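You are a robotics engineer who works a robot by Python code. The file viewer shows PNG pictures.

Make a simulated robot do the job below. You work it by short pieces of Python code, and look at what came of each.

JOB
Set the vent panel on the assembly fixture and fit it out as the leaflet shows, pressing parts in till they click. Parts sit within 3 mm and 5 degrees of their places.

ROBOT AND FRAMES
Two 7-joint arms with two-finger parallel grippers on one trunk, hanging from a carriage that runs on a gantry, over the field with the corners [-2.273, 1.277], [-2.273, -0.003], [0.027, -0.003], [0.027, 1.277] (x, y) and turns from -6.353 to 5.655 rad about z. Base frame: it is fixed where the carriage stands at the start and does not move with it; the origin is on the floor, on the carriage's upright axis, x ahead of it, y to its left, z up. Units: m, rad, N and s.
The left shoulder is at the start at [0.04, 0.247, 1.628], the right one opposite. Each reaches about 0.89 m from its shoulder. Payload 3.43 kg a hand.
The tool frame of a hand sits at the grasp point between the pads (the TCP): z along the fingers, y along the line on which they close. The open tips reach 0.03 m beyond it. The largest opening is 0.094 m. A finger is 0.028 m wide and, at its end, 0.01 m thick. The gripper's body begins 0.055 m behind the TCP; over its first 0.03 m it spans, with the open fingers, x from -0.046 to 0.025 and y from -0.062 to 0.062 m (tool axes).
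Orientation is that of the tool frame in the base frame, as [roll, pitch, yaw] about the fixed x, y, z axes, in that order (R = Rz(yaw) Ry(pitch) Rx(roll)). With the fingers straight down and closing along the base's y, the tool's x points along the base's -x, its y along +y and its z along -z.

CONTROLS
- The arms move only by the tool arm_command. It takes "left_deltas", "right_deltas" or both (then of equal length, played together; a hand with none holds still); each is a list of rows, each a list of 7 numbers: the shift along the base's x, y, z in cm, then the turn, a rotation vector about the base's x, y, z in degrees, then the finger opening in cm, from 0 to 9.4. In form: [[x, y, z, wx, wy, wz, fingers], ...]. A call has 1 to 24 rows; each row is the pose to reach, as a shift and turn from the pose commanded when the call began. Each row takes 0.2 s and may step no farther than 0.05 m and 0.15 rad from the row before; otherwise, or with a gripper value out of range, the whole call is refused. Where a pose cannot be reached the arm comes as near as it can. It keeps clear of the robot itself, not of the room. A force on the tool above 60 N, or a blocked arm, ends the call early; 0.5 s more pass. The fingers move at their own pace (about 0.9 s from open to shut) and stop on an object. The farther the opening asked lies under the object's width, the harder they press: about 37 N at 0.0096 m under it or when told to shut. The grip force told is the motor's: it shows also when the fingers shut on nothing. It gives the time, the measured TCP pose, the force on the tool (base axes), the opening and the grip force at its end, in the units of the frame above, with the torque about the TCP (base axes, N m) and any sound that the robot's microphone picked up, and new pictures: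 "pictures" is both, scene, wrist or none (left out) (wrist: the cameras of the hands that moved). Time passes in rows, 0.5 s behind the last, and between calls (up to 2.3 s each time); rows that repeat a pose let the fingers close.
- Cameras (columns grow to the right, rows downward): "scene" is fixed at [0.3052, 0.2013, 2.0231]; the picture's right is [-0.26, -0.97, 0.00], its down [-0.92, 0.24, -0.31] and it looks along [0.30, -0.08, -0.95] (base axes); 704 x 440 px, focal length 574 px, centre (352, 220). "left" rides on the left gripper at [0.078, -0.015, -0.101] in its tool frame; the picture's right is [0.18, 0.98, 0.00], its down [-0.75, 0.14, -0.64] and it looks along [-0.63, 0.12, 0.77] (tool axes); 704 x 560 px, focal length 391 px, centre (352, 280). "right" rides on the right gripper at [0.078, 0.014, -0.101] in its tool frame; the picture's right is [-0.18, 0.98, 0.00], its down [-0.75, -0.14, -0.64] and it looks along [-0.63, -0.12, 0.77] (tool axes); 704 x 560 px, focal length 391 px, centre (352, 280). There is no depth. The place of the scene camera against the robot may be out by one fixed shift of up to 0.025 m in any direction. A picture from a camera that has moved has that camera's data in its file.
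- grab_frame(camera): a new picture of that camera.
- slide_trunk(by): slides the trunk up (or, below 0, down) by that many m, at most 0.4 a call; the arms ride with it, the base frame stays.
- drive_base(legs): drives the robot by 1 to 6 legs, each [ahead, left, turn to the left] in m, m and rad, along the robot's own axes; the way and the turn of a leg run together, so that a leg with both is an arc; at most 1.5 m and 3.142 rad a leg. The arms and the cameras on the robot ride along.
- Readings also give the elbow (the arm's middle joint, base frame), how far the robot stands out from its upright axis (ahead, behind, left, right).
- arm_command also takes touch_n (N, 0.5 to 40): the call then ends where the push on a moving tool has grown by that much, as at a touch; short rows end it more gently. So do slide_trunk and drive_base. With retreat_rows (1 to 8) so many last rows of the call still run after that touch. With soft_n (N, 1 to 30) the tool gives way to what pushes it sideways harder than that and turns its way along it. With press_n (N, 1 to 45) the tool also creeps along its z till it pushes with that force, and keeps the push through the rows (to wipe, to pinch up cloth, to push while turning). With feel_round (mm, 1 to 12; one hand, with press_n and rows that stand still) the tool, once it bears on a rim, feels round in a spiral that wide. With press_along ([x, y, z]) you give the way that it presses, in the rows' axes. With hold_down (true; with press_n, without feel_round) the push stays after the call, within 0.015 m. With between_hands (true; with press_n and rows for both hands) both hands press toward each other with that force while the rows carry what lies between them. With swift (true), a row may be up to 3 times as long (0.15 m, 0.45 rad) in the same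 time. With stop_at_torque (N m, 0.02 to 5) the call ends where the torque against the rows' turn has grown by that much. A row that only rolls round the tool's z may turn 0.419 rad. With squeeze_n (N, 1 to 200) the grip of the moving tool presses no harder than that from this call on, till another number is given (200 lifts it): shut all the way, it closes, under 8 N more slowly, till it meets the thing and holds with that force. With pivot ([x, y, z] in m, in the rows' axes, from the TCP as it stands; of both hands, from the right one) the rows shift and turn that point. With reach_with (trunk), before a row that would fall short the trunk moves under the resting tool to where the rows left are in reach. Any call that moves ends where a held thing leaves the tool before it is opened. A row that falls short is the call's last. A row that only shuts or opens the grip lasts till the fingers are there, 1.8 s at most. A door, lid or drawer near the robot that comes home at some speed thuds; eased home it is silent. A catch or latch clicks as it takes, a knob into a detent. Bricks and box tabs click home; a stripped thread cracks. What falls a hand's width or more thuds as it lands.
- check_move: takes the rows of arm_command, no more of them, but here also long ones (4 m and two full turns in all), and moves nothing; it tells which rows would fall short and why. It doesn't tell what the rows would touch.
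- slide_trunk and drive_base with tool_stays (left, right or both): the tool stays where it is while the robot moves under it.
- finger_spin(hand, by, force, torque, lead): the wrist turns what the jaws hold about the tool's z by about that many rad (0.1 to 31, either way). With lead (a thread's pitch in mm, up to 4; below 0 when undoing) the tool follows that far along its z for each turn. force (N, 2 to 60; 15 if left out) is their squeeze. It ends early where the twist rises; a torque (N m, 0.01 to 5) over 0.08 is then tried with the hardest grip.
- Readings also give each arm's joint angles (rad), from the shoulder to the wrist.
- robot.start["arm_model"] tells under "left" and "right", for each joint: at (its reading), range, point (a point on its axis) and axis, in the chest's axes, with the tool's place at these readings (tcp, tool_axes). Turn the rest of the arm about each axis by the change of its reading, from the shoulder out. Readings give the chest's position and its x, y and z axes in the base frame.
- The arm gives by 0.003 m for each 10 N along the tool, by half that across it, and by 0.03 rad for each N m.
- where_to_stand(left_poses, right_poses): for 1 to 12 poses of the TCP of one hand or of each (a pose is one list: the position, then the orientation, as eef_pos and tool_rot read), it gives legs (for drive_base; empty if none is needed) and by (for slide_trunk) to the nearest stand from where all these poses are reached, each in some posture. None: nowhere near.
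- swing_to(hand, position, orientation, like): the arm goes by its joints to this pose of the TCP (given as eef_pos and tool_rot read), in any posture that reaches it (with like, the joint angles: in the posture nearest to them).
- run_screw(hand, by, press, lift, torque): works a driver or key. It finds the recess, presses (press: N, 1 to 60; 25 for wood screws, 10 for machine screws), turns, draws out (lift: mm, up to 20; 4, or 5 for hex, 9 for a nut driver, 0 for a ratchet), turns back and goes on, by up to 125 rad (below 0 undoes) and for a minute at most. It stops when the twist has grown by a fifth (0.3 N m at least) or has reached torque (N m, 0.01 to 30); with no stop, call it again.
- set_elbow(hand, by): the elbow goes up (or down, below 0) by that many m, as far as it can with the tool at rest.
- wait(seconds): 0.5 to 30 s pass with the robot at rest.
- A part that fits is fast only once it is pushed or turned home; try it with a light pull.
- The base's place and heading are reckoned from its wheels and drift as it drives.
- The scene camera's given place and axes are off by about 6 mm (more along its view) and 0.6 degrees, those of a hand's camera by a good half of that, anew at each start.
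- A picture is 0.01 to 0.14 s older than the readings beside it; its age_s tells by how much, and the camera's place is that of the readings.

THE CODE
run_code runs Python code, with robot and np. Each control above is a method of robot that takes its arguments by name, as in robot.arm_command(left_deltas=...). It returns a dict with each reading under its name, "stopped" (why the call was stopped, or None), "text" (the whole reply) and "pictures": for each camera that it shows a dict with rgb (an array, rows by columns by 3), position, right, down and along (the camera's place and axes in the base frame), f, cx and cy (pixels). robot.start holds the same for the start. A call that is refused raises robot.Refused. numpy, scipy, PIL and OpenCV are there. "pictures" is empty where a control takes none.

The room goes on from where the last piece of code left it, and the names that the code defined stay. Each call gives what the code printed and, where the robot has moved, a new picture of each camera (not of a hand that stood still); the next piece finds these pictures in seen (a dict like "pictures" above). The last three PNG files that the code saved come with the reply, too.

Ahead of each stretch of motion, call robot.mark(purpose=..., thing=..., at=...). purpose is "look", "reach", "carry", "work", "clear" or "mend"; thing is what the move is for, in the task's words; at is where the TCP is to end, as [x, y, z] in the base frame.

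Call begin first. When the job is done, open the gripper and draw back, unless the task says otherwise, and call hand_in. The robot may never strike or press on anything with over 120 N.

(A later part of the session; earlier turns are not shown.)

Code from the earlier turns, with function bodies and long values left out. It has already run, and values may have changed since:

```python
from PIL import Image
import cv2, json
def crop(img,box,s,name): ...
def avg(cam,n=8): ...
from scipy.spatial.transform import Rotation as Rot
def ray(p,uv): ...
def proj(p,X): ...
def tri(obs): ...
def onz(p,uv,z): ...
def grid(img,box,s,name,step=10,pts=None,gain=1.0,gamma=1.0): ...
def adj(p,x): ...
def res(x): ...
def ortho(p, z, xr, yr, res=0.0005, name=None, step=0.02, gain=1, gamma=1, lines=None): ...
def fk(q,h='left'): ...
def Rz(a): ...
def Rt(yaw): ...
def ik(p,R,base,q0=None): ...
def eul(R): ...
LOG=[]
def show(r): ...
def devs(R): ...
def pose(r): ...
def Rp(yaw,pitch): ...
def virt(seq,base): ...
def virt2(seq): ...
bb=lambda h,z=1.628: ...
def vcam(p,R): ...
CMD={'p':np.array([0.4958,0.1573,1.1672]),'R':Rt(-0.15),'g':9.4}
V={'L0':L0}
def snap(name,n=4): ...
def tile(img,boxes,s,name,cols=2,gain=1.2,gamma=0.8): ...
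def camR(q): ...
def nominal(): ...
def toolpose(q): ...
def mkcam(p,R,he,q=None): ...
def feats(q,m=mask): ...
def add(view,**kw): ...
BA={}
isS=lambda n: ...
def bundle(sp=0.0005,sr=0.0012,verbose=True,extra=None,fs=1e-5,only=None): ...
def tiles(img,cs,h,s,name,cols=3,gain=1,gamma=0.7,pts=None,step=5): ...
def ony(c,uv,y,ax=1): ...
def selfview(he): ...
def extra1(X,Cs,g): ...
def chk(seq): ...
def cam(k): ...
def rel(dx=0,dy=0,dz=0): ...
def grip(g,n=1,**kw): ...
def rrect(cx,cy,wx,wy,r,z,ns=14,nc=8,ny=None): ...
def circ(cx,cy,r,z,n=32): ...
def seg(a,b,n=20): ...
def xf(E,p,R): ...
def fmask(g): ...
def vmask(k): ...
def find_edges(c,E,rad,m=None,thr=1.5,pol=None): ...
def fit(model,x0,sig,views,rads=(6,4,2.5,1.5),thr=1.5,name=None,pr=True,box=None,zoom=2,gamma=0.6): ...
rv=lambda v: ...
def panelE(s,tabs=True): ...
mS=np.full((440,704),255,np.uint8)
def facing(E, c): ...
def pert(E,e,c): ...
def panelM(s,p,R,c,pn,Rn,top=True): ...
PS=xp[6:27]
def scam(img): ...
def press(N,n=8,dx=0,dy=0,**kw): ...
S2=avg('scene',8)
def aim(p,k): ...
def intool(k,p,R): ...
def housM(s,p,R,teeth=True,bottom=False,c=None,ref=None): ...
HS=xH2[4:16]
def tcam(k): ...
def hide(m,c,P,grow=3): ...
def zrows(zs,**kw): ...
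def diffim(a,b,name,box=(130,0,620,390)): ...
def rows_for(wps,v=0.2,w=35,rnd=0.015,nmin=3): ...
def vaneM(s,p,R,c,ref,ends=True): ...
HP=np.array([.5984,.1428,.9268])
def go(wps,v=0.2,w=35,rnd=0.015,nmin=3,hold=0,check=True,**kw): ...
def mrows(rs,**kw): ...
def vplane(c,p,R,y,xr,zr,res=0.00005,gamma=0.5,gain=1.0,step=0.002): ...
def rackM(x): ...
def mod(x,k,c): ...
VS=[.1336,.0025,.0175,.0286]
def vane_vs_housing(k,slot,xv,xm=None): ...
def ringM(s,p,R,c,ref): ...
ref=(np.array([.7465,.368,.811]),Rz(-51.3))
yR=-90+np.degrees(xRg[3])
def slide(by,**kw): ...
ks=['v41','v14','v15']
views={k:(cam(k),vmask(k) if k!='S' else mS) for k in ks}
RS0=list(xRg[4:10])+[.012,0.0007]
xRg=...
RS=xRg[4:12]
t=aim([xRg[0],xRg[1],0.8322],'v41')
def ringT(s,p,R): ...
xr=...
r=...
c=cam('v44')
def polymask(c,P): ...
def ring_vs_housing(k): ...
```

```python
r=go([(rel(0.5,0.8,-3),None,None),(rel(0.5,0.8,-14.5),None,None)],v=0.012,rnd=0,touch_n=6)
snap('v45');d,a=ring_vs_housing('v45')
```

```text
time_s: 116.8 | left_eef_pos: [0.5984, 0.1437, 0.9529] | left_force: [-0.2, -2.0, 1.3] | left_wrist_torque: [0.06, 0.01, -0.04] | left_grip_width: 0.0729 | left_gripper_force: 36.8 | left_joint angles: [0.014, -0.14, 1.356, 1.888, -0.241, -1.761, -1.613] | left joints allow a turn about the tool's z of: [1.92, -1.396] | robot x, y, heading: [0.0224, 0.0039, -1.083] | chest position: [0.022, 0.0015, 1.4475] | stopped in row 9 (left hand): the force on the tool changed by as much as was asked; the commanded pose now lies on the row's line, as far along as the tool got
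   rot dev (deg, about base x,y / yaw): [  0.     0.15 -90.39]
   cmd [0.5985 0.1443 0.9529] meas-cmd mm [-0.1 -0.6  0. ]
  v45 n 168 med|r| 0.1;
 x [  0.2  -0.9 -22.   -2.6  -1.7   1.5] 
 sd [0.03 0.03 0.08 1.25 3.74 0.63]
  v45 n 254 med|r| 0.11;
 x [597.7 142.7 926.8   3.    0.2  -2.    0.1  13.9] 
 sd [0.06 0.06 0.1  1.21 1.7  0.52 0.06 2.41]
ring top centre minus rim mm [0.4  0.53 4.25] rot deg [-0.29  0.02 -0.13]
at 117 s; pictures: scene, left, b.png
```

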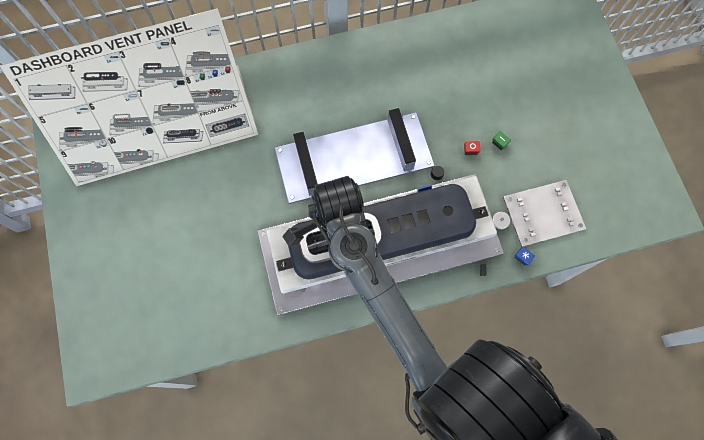

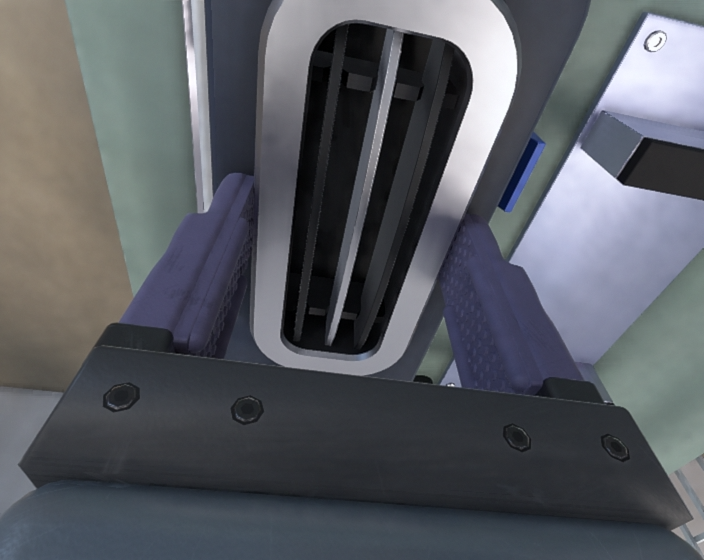

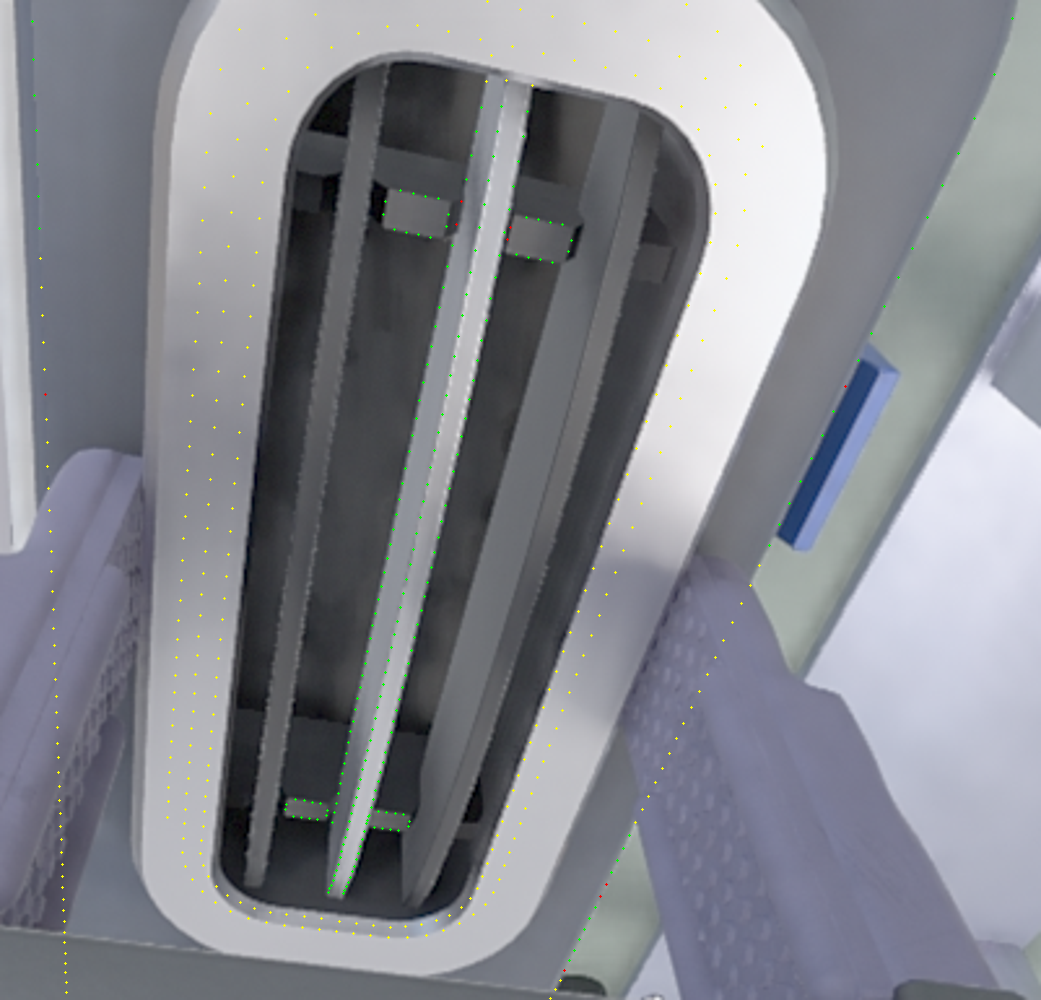

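```python
robot.mark(purpose='work',thing='trim ring',at=[0.598,0.1437,0.951])
r=mrows([(-0.3,-0.4,-1.5),(-0.6,-0.5,-3),(-0.9,-0.6,-4.5),(-1.1,-0.7,-6)])
snap('v46');d,a=ring_vs_housing('v46')
```

```text
time_s: 117.8 | left_eef_pos: [0.5974, 0.144, 0.9514] | left_force: [-3.0, -2.1, 13.4] | left_wrist_torque: [0.01, 0.09, 0.03] | left_grip_width: 0.0729 | left_gripper_force: 36.9 | left_joint angles: [0.01, -0.143, 1.353, 1.887, -0.241, -1.756, -1.609] | left joints allow a turn about the tool's z of: [2.094, -5.585] | robot x, y, heading: [0.0224, 0.0039, -1.083] | chest position: [0.0223, 0.0017, 1.4477] | heard: snap
   rot dev (deg, about base x,y / yaw): [  0.12   0.15 -90.39]
   cmd [0.5974 0.1436 0.9469]
  v46 n 168 med|r| 0.09;
 x [  0.2  -0.9 -22.   -2.2  -1.5   1.5] 
 sd [0.03 0.03 0.08 1.24 3.72 0.63]
  v46 n 259 med|r| 0.15;
 x [598.  143.3 925.9   3.3   0.4  -1.6   0.1  13. ] 
 sd [0.06 0.06 0.1  1.2  1.7  0.53 0.06 2.4 ]
ring top centre minus rim mm [0.07 0.21 3.13] rot deg [-0.19 -0.03 -0.14]
at 118 s; pictures: scene, b.png
```

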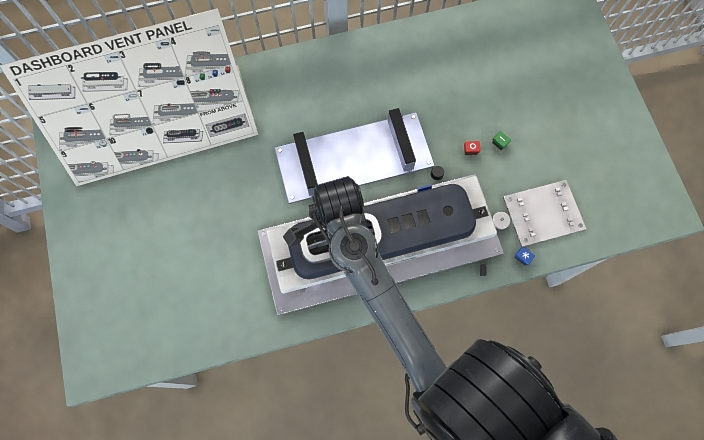

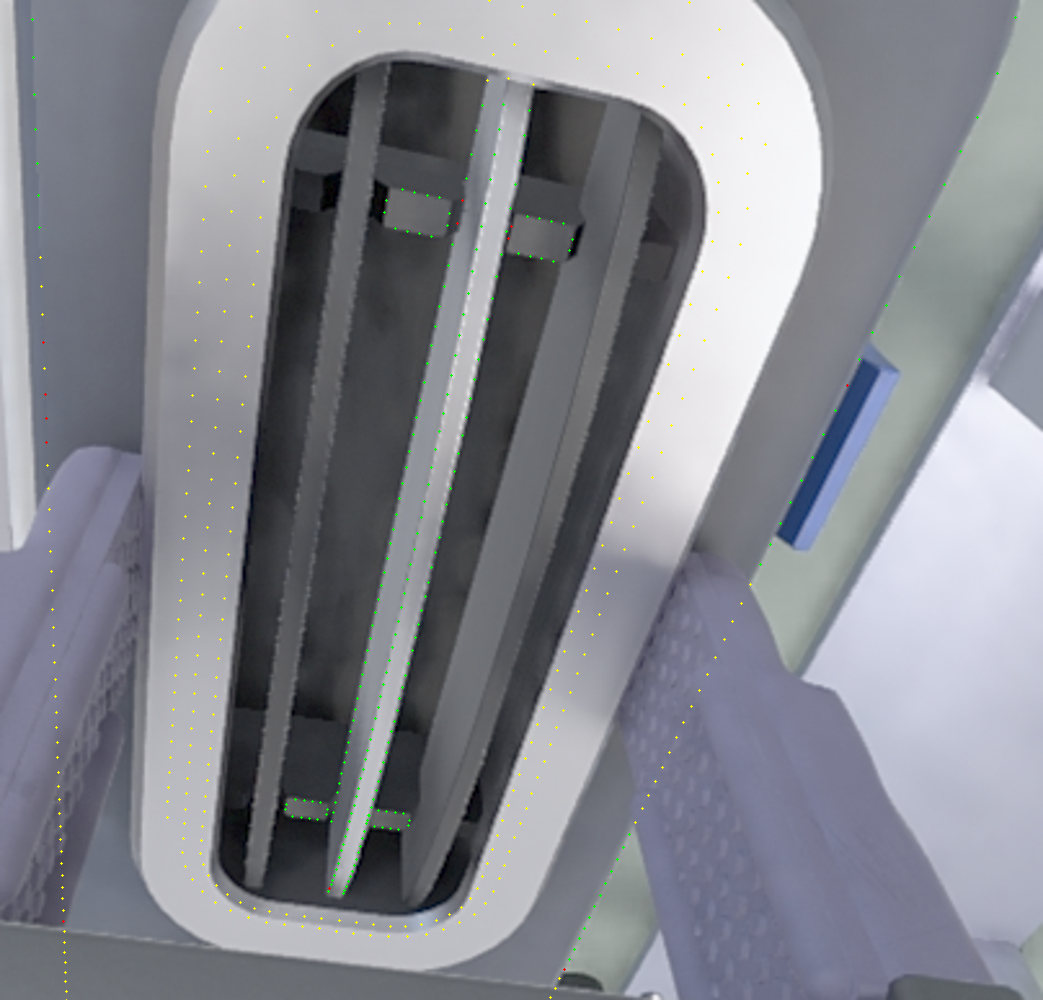

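```python
r=mrows([(0.5,0.2,3),(0.9,0.3,5.8),(0.9,0.3,5.8),(0.9,0.3,5.8)])
snap('v47');d,a=ring_vs_housing('v47')
crop(S2['rgb'].clip(0,170)*1.5,(75,225,225,335),8,'a.png')
ims=[ortho(c,0.812,(0.45,0.51),(-0.17,-0.10),0.00015,'/tmp/o.bmp',step=0.01,gamma=0.6) for c in(BA['C']['S'],cam('v39'),cam('v34'))]
Image.fromarray(np.hstack(ims)).save('c.png')
```

```text
time_s: 118.7 | left_eef_pos: [0.597, 0.144, 0.9515] | left_force: [0.1, -0.1, -2.1] | left_mean force: [0.58, -0.07, -2.43] | left_wrist_torque: [0.09, 0.0, 0.03] | left_grip_width: 0.0729 | left_gripper_force: 36.6 | left_joint angles: [0.01, -0.143, 1.353, 1.887, -0.241, -1.758, -1.607] | left joints allow a turn about the tool's z of: [1.92, -1.396] | robot x, y, heading: [0.0224, 0.0039, -1.083] | chest position: [0.0219, 0.0018, 1.4473]
   rot dev (deg, about base x,y / yaw): [  0.12   0.15 -90.27]
   cmd [0.5983 0.1439 0.9527]
  v47 n 168 med|r| 0.09;
 x [  0.2  -0.9 -22.   -2.1  -1.4   1.4] 
 sd [0.03 0.03 0.08 1.24 3.73 0.63]
  v47 n 258 med|r| 0.14;
 x [597.6 143.3 926.    2.9   0.2  -0.1   0.1  12.7] 
 sd [0.06 0.06 0.1  1.19 1.69 0.53 0.06 2.4 ]
ring top centre minus rim mm [0.05 0.21 3.18] rot deg [-0.16 -0.01 -0.14]
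at 119 s; pictures: scene, b.png, a.png, c.png
```

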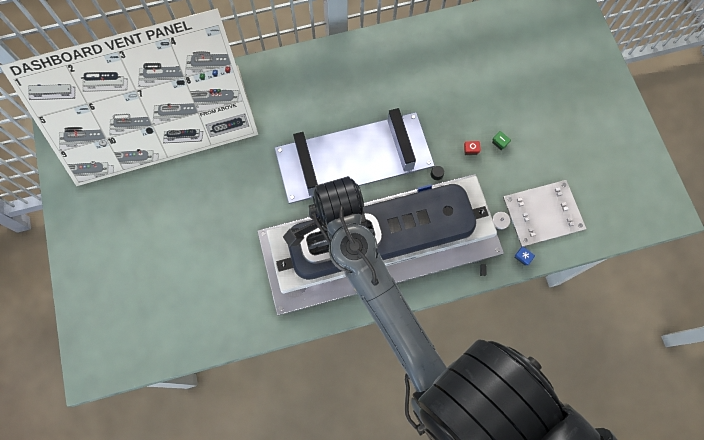

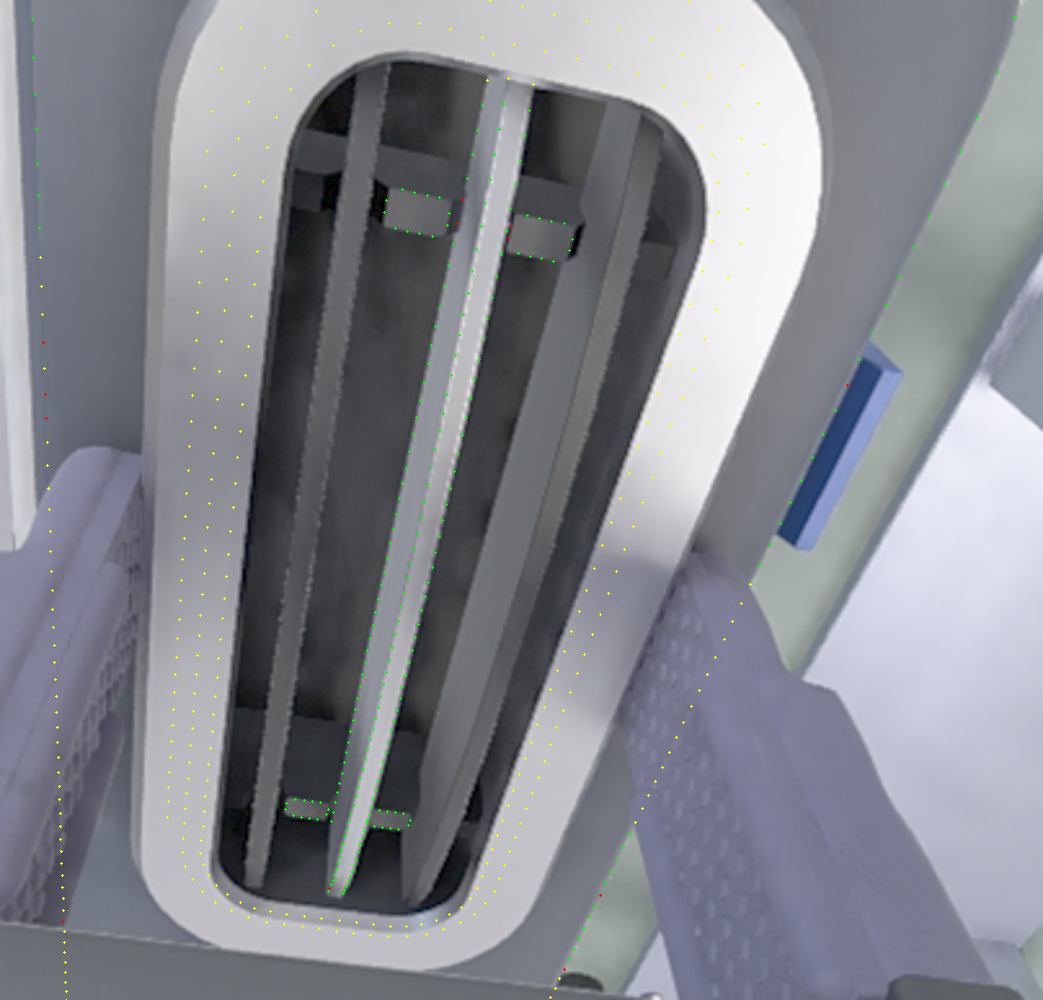

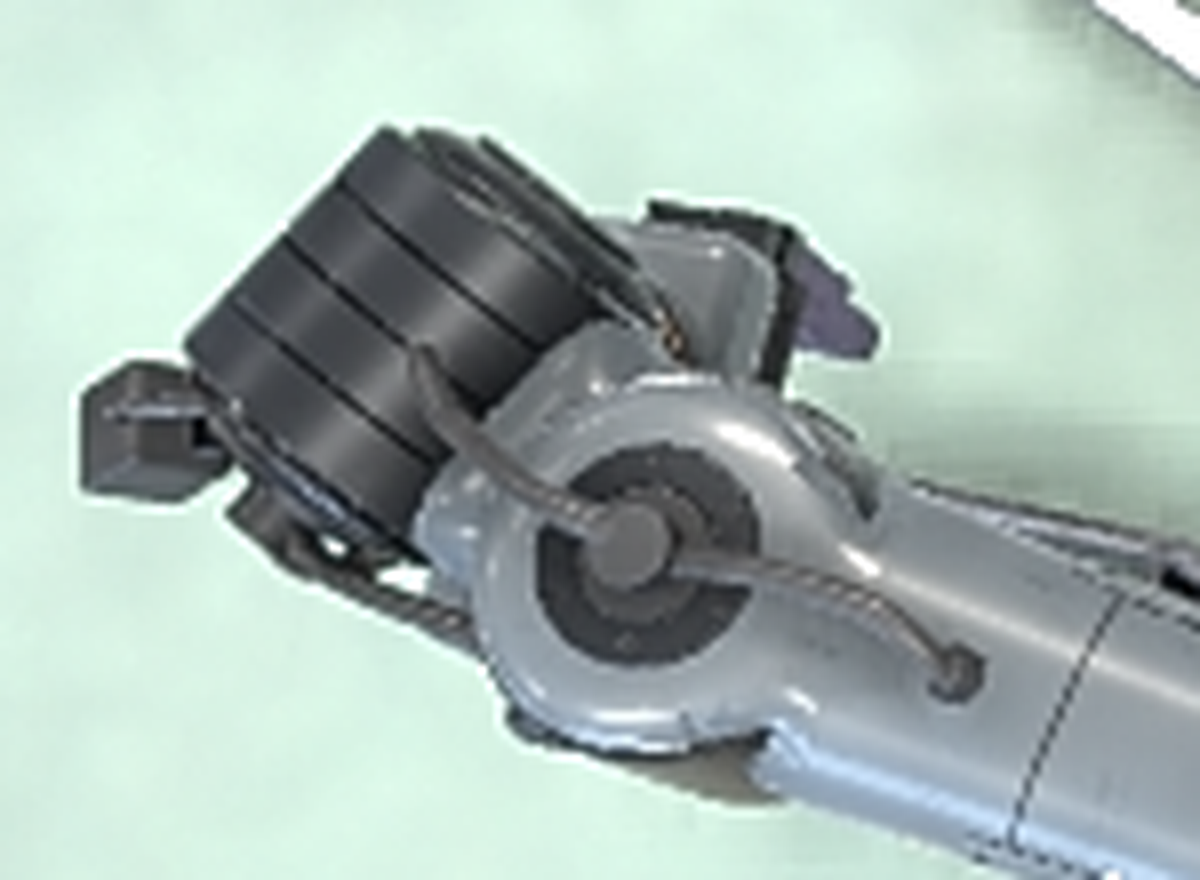

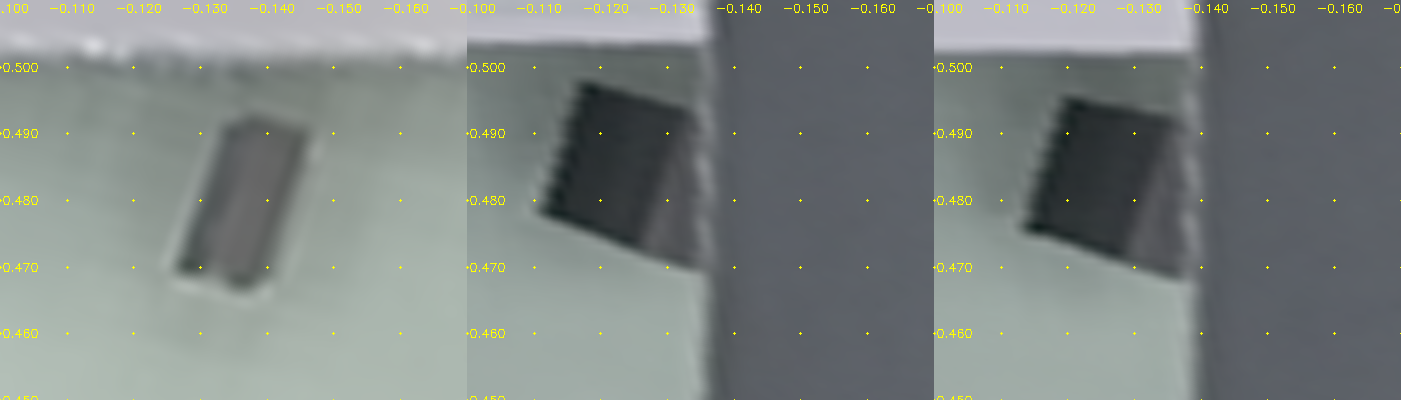

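```python
seq=[(rel(0,0,28),Rt(-90)),((0.50,-0.07,0.98),Rt(-50)),((0.474,-0.136,0.955),Rt(-24)),((0.474,-0.136,0.885),Rt(-17))]
t=chk(seq+[((0.478,-0.137,0.838),Rt(-17))]);print(t)
if 'every' in t:
    robot.mark(purpose='clear',thing='trim ring',at=[0.598,0.144,0.98])
    grip(8.3)
    robot.mark(purpose='reach',thing='slider',at=[0.478,-0.137,0.838])
    r=go([(seq[0][0],None,None),((0.58,0.10,0.982),Rt(-84),None),(seq[1][0],seq[1][1],2.6),(seq[2][0],seq[2][1],None),(seq[3][0],seq[3][1],None)],v=0.16,rnd=0.006)
    snap('v48');c=cam('v48');print(c['tp'],devs(c['tR']))
    uv=proj(c,[.48,-.138,.81]).astype(int);grid(c['rgb'],(uv[0]-45,uv[1]-50,uv[0]+45,uv[1]+45),11,'a.png',gamma=0.55,step=5)
```

```text
left hand would fall short: row 2, 3, 4 (row 2: the arm would meet the robot's body; short by 0.031 m and 0.087 rad; another posture of the arm reaches the last pose; with reach_with the robot looks for a place from which the rows are in reach)
at 119 s; pictures: scene
```

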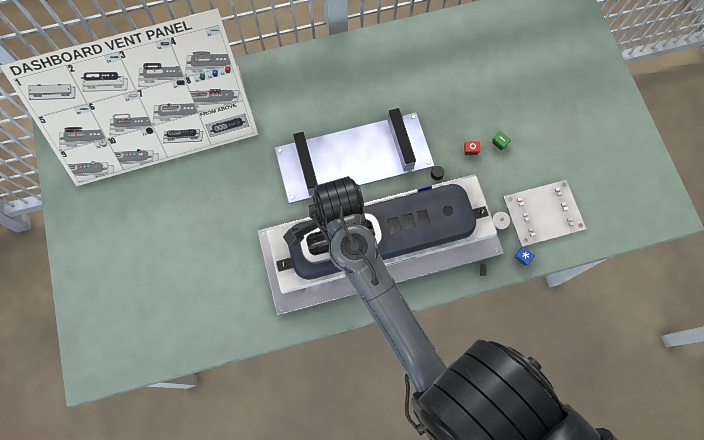

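```python
seq=[(rel(0,0,24),Rt(-90)),((0.485,-0.11,0.965),Rt(-90)),((0.474,-0.136,0.915),Rt(-70)),((0.474,-0.136,0.88),Rt(-17))]
t=chk(seq+[((0.478,-0.137,0.838),Rt(-17))]);print(t)
if 'every' in t:
    robot.mark(purpose='clear',thing='trim ring',at=[0.598,0.144,0.977])
    grip(8.3)
    robot.mark(purpose='reach',thing='slider',at=[0.478,-0.137,0.838])
    r=go([(seq[0][0],None,None),((0.58,0.10,0.977),None,None),(seq[1][0],seq[1][1],2.6),(seq[2][0],seq[2][1],None),(seq[3][0],seq[3][1],None)],v=0.16,rnd=0.005)
    snap('v48');c=cam('v48');print(c['tp'],devs(c['tR']))
    uv=proj(c,[.48,-.138,.81]).astype(int);grid(c['rgb'],(uv[0]-45,uv[1]-50,uv[0]+45,uv[1]+45),11,'a.png',gamma=0.55,step=5)
```

```text
every row is in reach
time_s: 119.7 | left_eef_pos: [0.5977, 0.1432, 0.9518] | left_force: [-0.5, 0.2, 0.4] | left_mean force: [0.11, -0.12, -1.27] | left_wrist_torque: [-0.02, -0.01, 0.0] | left_grip_width: 0.083 | left_gripper_force: 0.0 | left_joint angles: [0.012, -0.143, 1.353, 1.89, -0.241, -1.759, -1.609] | left joints allow a turn about the tool's z of: [1.92, -1.396] | robot x, y, heading: [0.0224, 0.0039, -1.083] | chest position: [0.0221, 0.0018, 1.4475]
   rot dev (deg, about base x,y / yaw): [  0.12   0.15 -90.27]
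time_s: 124.9 | left_eef_pos: [0.472, -0.1351, 0.8797] | left_force: [-0.2, -0.4, -0.1] | left_wrist_torque: [0.04, -0.04, -0.02] | left_grip_width: 0.0266 | left_gripper_force: 0.1 | left_joint angles: [-0.22, -0.051, 0.171, 1.77, 0.525, -1.55, 0.086] | left joints allow a turn about the tool's z of: [4.712, -3.665] | robot x, y, heading: [0.0224, 0.0039, -1.083] | chest position: [0.0221, 0.0018, 1.4477]
   rot dev (deg, about base x,y / yaw): [  0.26   0.34 -16.94]
   cmd [ 0.474 -0.136  0.88 ] meas-cmd mm [-2.   0.9 -0.3]
[ 0.4726 -0.1348  0.8792] [  0.2856   0.2883 -16.9523]
at 125 s; pictures: scene, left, a.png
```

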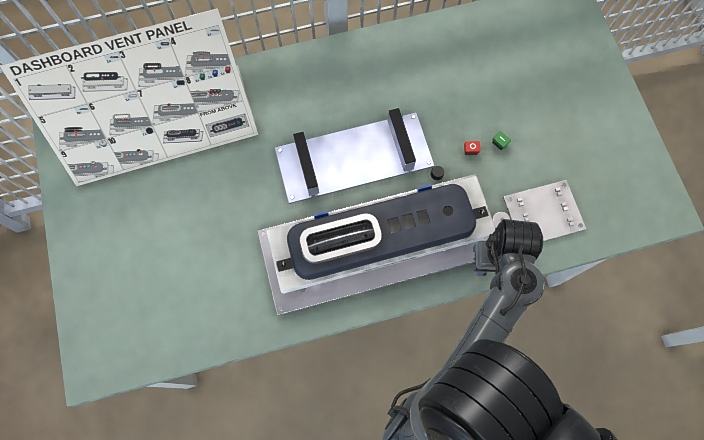

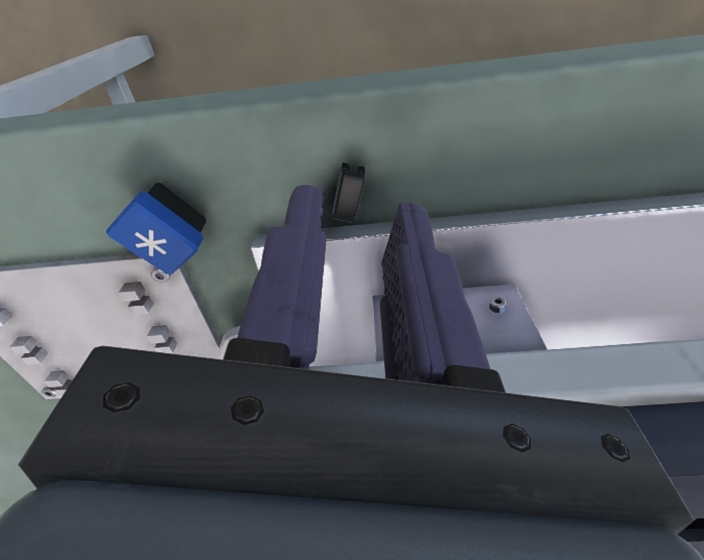

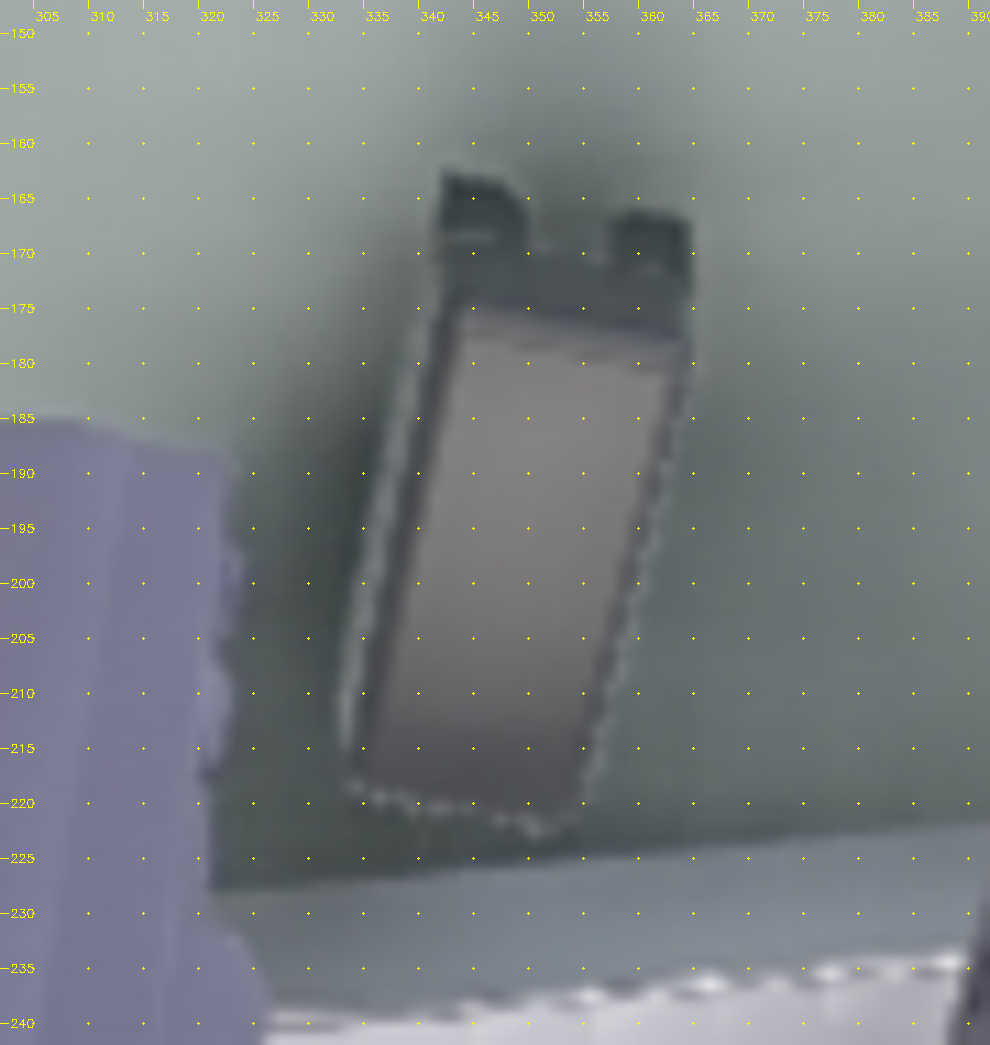

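```python
def boxE(w,l,h,c,ref,n=8,z0=0,bottom=True,top=True,sil=False):
    """visible edges of a box, origin top centre"""
    cl=ref[1].T@(c['position']-ref[0]);E=[]
    P=[(w/2,l/2),(-w/2,l/2),(-w/2,-l/2),(w/2,-l/2)];N=[(0,1),(-1,0),(0,-1),(1,0)];wn,ln=ref[2]
    vis=[np.dot(N[i],cl[:2])>[ln,wn][i%2]/2 for i in range(4)]
    for i in range(4):
        a,b=P[i],P[(i+1)%4];sh=lambda a,b:(np.array(a)*.9+np.array(b)*.1,np.array(a)*.1+np.array(b)*.9)
        if top and not(sil and vis[i]):E.append(seg(*sh((*a,z0),(*b,z0)),n))
        if vis[i] and bottom:E.append(seg(*sh((*a,z0-h),(*b,z0-h)),n))
        if vis[i]!=vis[i-1]:E.append(seg(*sh((*a,z0),(*a,z0-h)),n//2))
    return np.vstack(E) if E else np.zeros((0,6))
c=cam('v48')
for z in(0.799,0.800):print([onz(c,uv,z) for uv in[(342.2,162.5),(365,166.7)]])
for z in(0.812,0.814):print([onz(c,uv,z) for uv in[(341.2,175),(364.5,178.7),(333.7,218),(354.3,222)]])
ks=['v48','v34','v39','v26','S'];views={k:(cam(k),vmask(k) if k!='S' else mS) for k in ks};ref=(np.array([.480,-.138,.813]),Rz(73),(.0105,.024))
xS=fit(lambda x,k,c:pert(xf(boxE(x[4],x[5],x[2]-x[6],c,ref,10),x[:3],rv([0,0,x[3]])),x[7+6*ks.index(k):13+6*ks.index(k)],c),[*ref[0],np.radians(73),.0105,.024,.7995]+[0]*30,[.003,.003,.003,.05,.002,.002,.0007]+([.0005]*3+[.0012]*3)*5,views,rads=(5,3,2,1.5),name='a.png')
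```

```text
[array([ 0.4674, -0.1392,  0.799 ]), array([ 0.4706, -0.1288,  0.799 ])]
[array([ 0.467 , -0.1391,  0.8   ]), array([ 0.4702, -0.1288,  0.8   ])]
[array([ 0.4677, -0.1395,  0.812 ]), array([ 0.4705, -0.1294,  0.812 ]), array([ 0.4889, -0.1457,  0.812 ]), array([ 0.4922, -0.1362,  0.812 ])]
[array([ 0.4668, -0.1393,  0.814 ]), array([ 0.4696, -0.1294,  0.814 ]), array([ 0.4878, -0.1455,  0.814 ]), array([ 0.491 , -0.1361,  0.814 ])]
  v48 n 68 med|r| 0.18;  v34 n 41 med|r| 0.19;  v39 n 31 med|r| 0.13;  v26 n 17 med|r| 0.11;  S n 70 med|r| 0.18;
 x [ 480.5 -137.5  811.4 1245.9   10.6   23.4  798.7   -0.1   -0.3    0.2   -0.4   -0.1   -0.2   -0.1   -0.1    0.1   -0.4    0.2   -0.2   -0.     0.3   -0.5
    1.5   -0.3   -0.2    0.2    0.1   -0.3    0.8   -0.5    0.4   -0.    -0.1    0.    -0.8   -0.    -0.1] 
 sd [0.37 0.46 0.46 7.86 0.12 0.17 0.45 0.4  0.43 0.47 1.17 1.14 1.19 0.42 0.46 0.44 0.93 1.1  1.03 0.42 0.46 0.44 0.94 1.1  1.03 0.42 0.46 0.45 0.94 1.11 1.05
 0.48 0.48 0.5  0.53 0.58 1.15]
at 125 s; pictures: a.png
```

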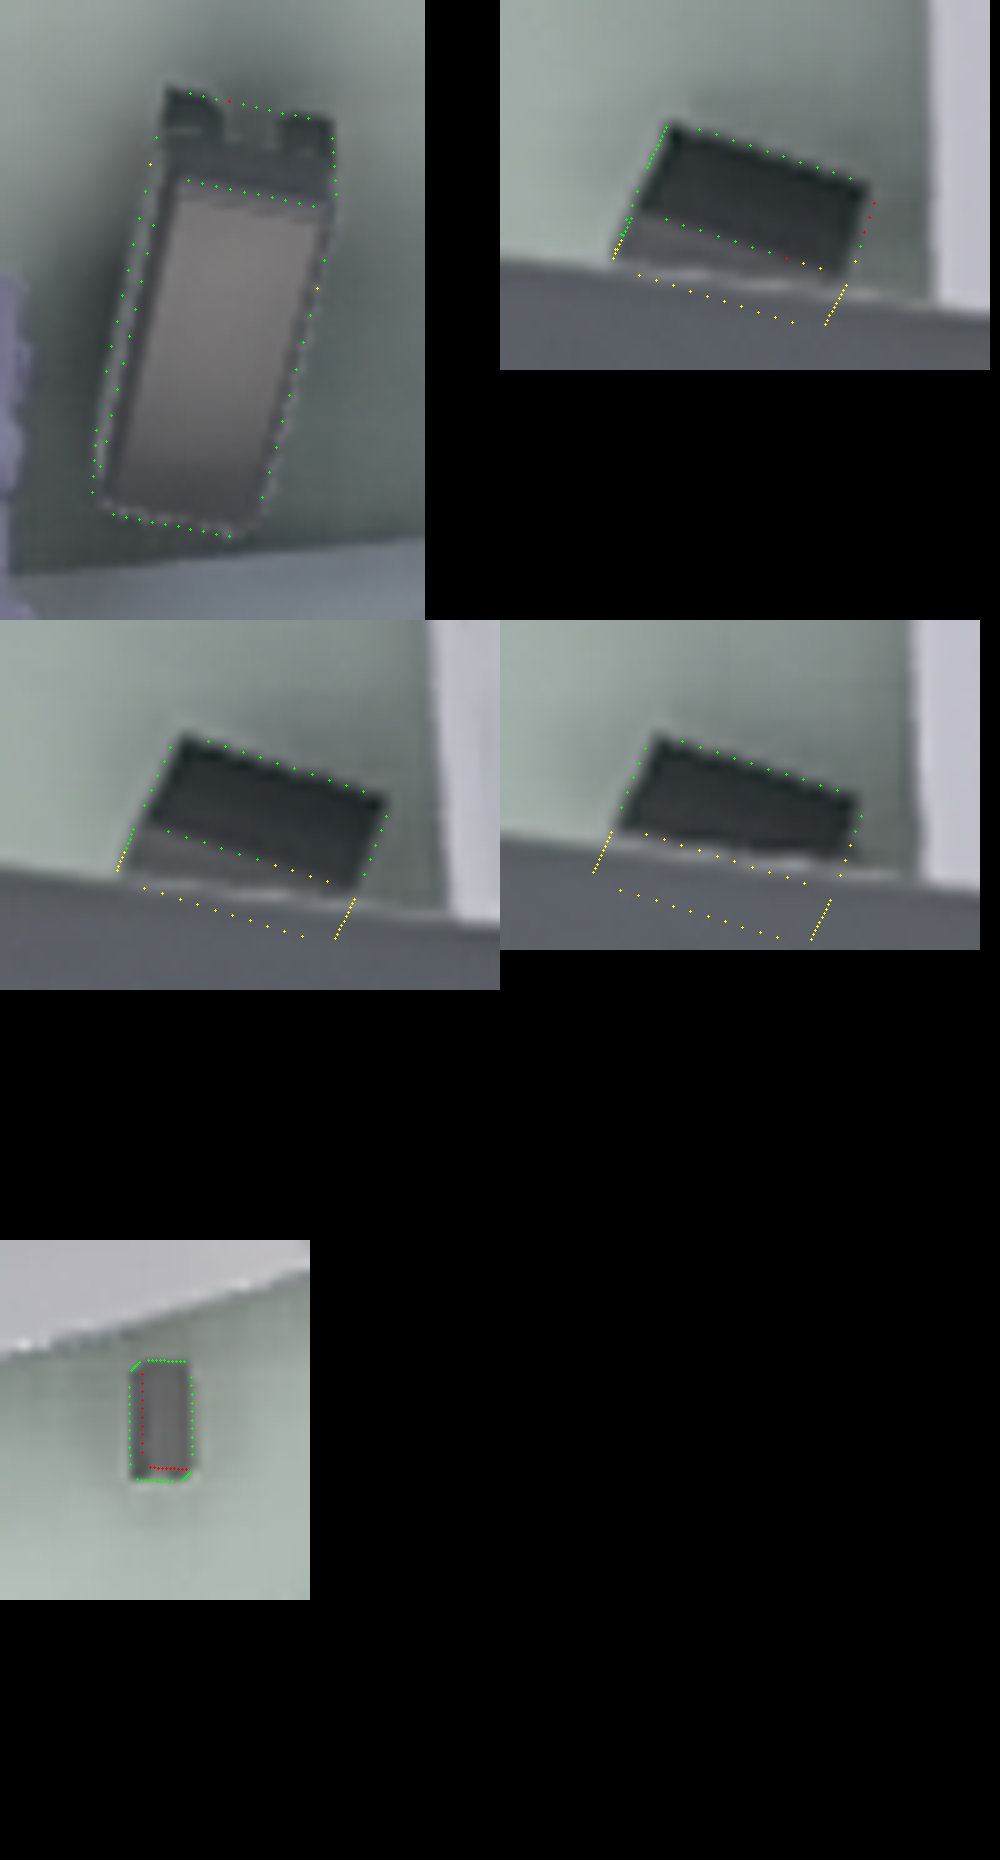

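```python
t=aim([0.4785,-0.1370,0.8370],'v48');t[:2]=(t[:2]+np.array([0.4785,-0.1370]))/2
r=go([(t+[0,0,0.015],Rt(-18),1.8),(t,None,None)],v=0.03,rnd=0.003,touch_n=3)
snap('v49');c=cam('v49');print(c['tp'],devs(c['tR']))
SS=(.0105,.0232,.0128)
ref=(np.array([0,-0.002,-0.025]),np.eye(3),(.0105,.024))
x=fit(lambda x,k,c:xf(boxE(*SS,c,ref,10),x[:3],rv([0,0,x[3]])),[0,-0.002,0.8118-c['tp'][2],0],[.003,.003,.001,.03],{'v49':(tcam('v49'),vmask('v49'))},rads=(5,3,2,1.5),name='a.png',box={'v49':(310,170,410,270)})
```

```text
time_s: 127.4 | left_eef_pos: [0.4795, -0.1383, 0.8384] | left_force: [0.6, -0.8, -0.1] | left_wrist_torque: [0.03, 0.02, 0.0] | left_grip_width: 0.0183 | left_gripper_force: 0.0 | left_joint angles: [-0.168, -0.112, 0.255, 1.625, 0.466, -1.419, 0.038] | left joints allow a turn about the tool's z of: [5.585, -1.047] | robot x, y, heading: [0.0224, 0.0039, -1.083] | chest position: [0.0221, 0.0017, 1.4477]
   rot dev (deg, about base x,y / yaw): [  0.03  -0.19 -18.02]
   cmd [ 0.4792 -0.1376  0.8378] meas-cmd mm [ 0.3 -0.7  0.6]
[ 0.4794 -0.1386  0.8384] [  0.0841  -0.1595 -18.0338]
  v49 n 53 med|r| 0.35;
 x [ -0.3  -2.6 -28.1  -5.1] 
 sd [ 0.12  0.32  0.52 13.78]
at 127 s; pictures: scene, left, a.png
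```

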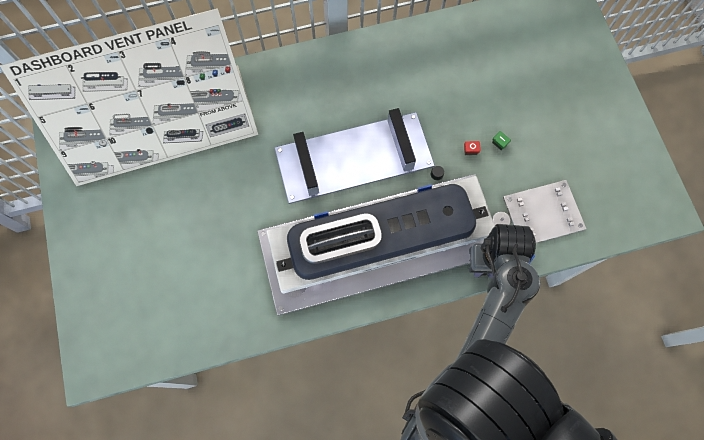

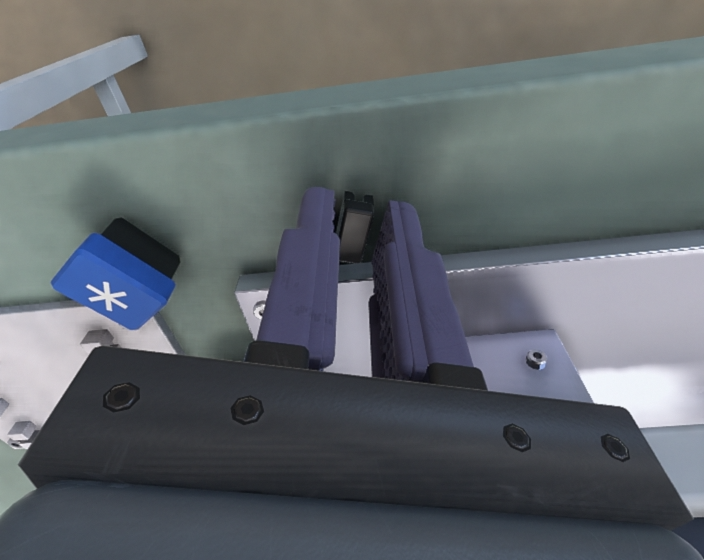

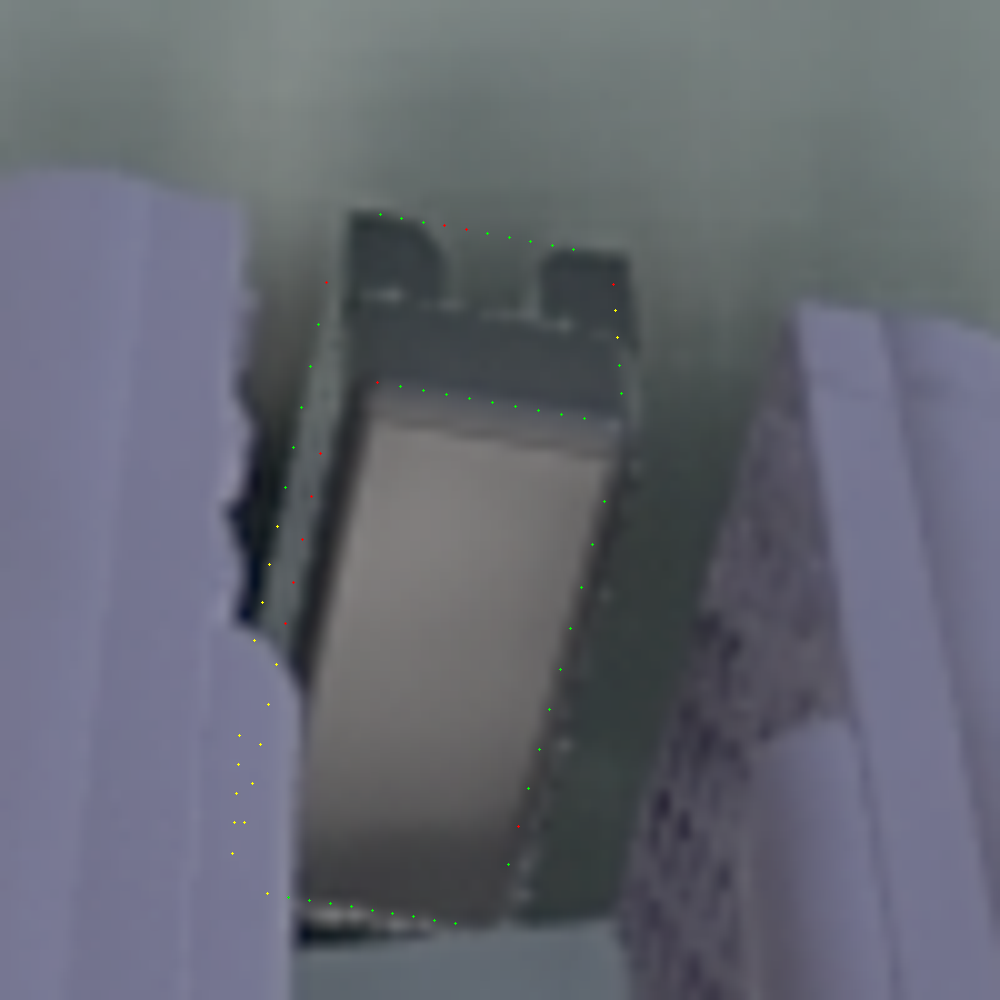

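```python
A,Bv=V['v48']['rgb'],V['v49']['rgb']
tiles(A,[(151,242),(254,243),(498,304),(160,275),(107,296,Bv),(238,285,Bv),(537,359,Bv),(22,440,Bv)],16,11,'a.png',cols=4,gamma=0.9)
```

```text
at 127 s; pictures: a.png
```

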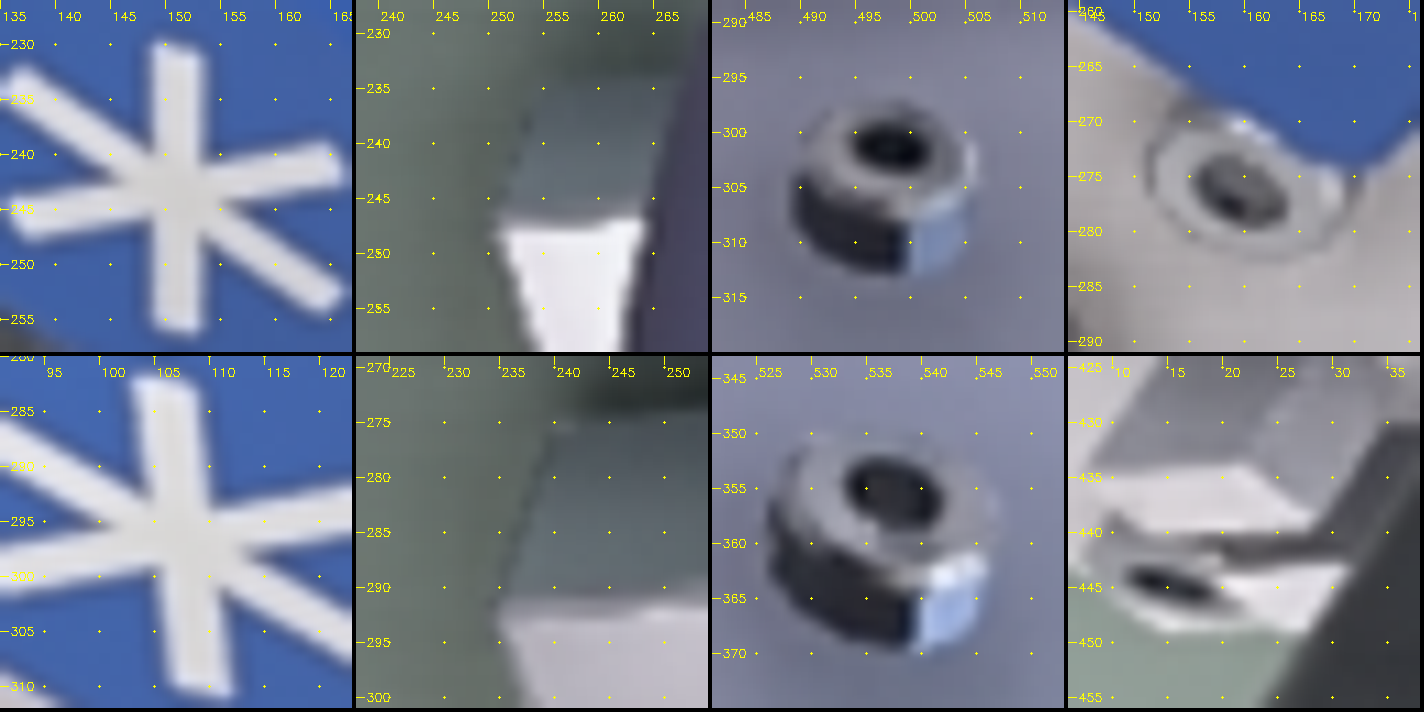

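```python
add('v48',blue=(151.1,243.3),baseNR=(250.5,247.6),bolt=(498.2,301.3),rackscrew=(159.6,276.3),sl1=(342.2,162.5),sl2=(365,166.7),sl3=(343.7,177.3),sl4=(363,180.5))
add('v49',blue=(107.6,296.6),baseNR=(235,292.3),bolt=(537.5,355.6),sl1=(345,191.1),sl2=(372.8,195.5),sl3=(347.2,211.8),sl4=(371.2,215.6))
he0=BA['he'].copy()
bundle(extra=extra1,only=['v48'])
```

```text
prior 30.8 / 88 he [ 0.3 -1.3  5.3 -0.7  0.5 -4.6  0. ] sd [0.4 0.2 0.5 0.9 1.4 1.1 0. ] drift [ 0.7 -0.7  1.1] S [ -6.2   3.1 -16.8   1.   10.4  -9.1]
L0 [ 0.2  0.2  0.   0.4 -0.7  0.6] n 24 med 0.1
v1 [-0.2 -0.2 -0.3 -0.8  0.6 -0.1] n 24 med 0.14
v2 [ 0.  -0.   0.2  0.1 -0.3  0.6] n 23 med 0.11
v3 [-0.1  0.5 -0.3  0.9  0.7  0.3] n 26 med 0.12
v4 [ 0.1 -0.4  0.2 -0.3 -0.4 -0.5] n 38 med 0.1
v5 [-0.1  0.   0.1  0.  -0.  -0.1] n 30 med 0.11
v6 [ 0.1  0.1 -0.1  0.  -0.   0.1] n 2 med 0.12
v14 [-0. -0. -0. -0.  0. -0.] n 6 med 0.03
v22 [ 0.1  0.1  0.1  0.  -0.2 -0.2] n 7 med 0.04
v48 [ 0.3 -0.9  0.4 -0.4 -0.1 -0.6] n 8 med 0.21
v49 [-0.4  0.6 -0.3  0.1  0.   0.6] n 7 med 0.15
blue         [ 0.4843 -0.2292  0.8279] {'R0': 0.3, 'S': 0.4, 'v22': 0.2, 'v48': 0.4, 'v49': 0.1}
rackscrew    [ 0.5187 -0.2482  0.8068] {'R0': 0.1, 'S': 0.8, 'v22': 0.0, 'v48': 0.0}
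baseNR       [ 0.5029 -0.1915  0.8103] {'R0': 1.3, 'S': 0.3, 'v48': 0.3, 'v49': 0.1}
bolt         [ 0.5367 -0.0684  0.8294] {'v48': 0.4, 'v49': 0.3}
sl1          [ 0.4671 -0.1399  0.8008] {'v48': 0.2, 'v49': 0.1}
sl2          [ 0.4706 -0.1298  0.8001] {'v48': 0.2, 'v49': 0.1}
sl3          [ 0.4687 -0.1393  0.8132] {'v48': 0.2, 'v49': 0.2}
sl4          [ 0.4706 -0.131   0.8145] {'v48': 0.0, 'v49': 0.0}
at 127 s; pictures: none, as the robot has not moved
```

```python
grip(0)
snap('v50');c=cam('v50');print(c['tp'],devs(c['tR']))
assert 0.008<LOG[-1]['left_grip_width']<0.012
seq=[((0.475,-0.136,0.875),Rt(-20)),((0.474,-0.134,0.915),Rt(-70)),((0.485,-0.11,0.965),Rt(-90)),((0.56,0.04,0.99),Rt(-90.1)),((0.598,0.140,0.993),Rt(-90.1)),((0.598,0.1435,0.977),Rt(-90.1))]
t=chk(seq);print(t)
if 'every' in t:
    robot.mark(purpose='carry',thing='slider',at=[0.598,0.144,0.965])
    r=go([(p,R,None) for p,R in seq],v=0.16,rnd=0.005)
    snap('v51');c=cam('v51');print(c['tp'],devs(c['tR']))
    tiles(V['v50']['rgb'],[(358,210),(358,210,V['v51']['rgb'])],35,10,'a.png',cols=2,gamma=0.5)
```

```text
time_s: 128.1 | left_eef_pos: [0.4795, -0.1383, 0.8384] | left_force: [0.0, 0.2, 0.1] | left_mean force: [-0.21, -0.14, -0.11] | left_wrist_torque: [-0.01, -0.02, -0.01] | left_grip_width: 0.0098 | left_gripper_force: 36.8 | left_joint angles: [-0.168, -0.112, 0.255, 1.625, 0.466, -1.419, 0.038] | left joints allow a turn about the tool's z of: [5.585, -1.047] | robot x, y, heading: [0.0224, 0.0039, -1.083] | chest position: [0.0221, 0.0018, 1.4477]
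   rot dev (deg, about base x,y / yaw): [  0.03  -0.19 -18.02]
[ 0.4794 -0.1386  0.8384] [  0.0852  -0.1595 -18.0329]
every row is in reach
time_s: 133.1 | left_eef_pos: [0.5975, 0.1436, 0.9779] | left_force: [-1.0, -0.4, -0.5] | left_wrist_torque: [0.0, 0.01, -0.02] | left_grip_width: 0.0098 | left_gripper_force: 36.8 | left_joint angles: [-0.038, -0.126, 1.264, 1.955, -0.021, -1.822, -1.737] | left joints allow a turn about the tool's z of: [1.92, -1.222] | robot x, y, heading: [0.0224, 0.0039, -1.083] | chest position: [0.022, 0.0018, 1.4478]
   rot dev (deg, about base x,y / yaw): [  0.34  -0.15 -90.22]
   cmd [0.598  0.1435 0.977 ] meas-cmd mm [-0.5  0.1  0.9]
[0.5978 0.1442 0.9772] [  0.3019  -0.1132 -90.2211]
at 133 s; pictures: scene, left, a.png
```

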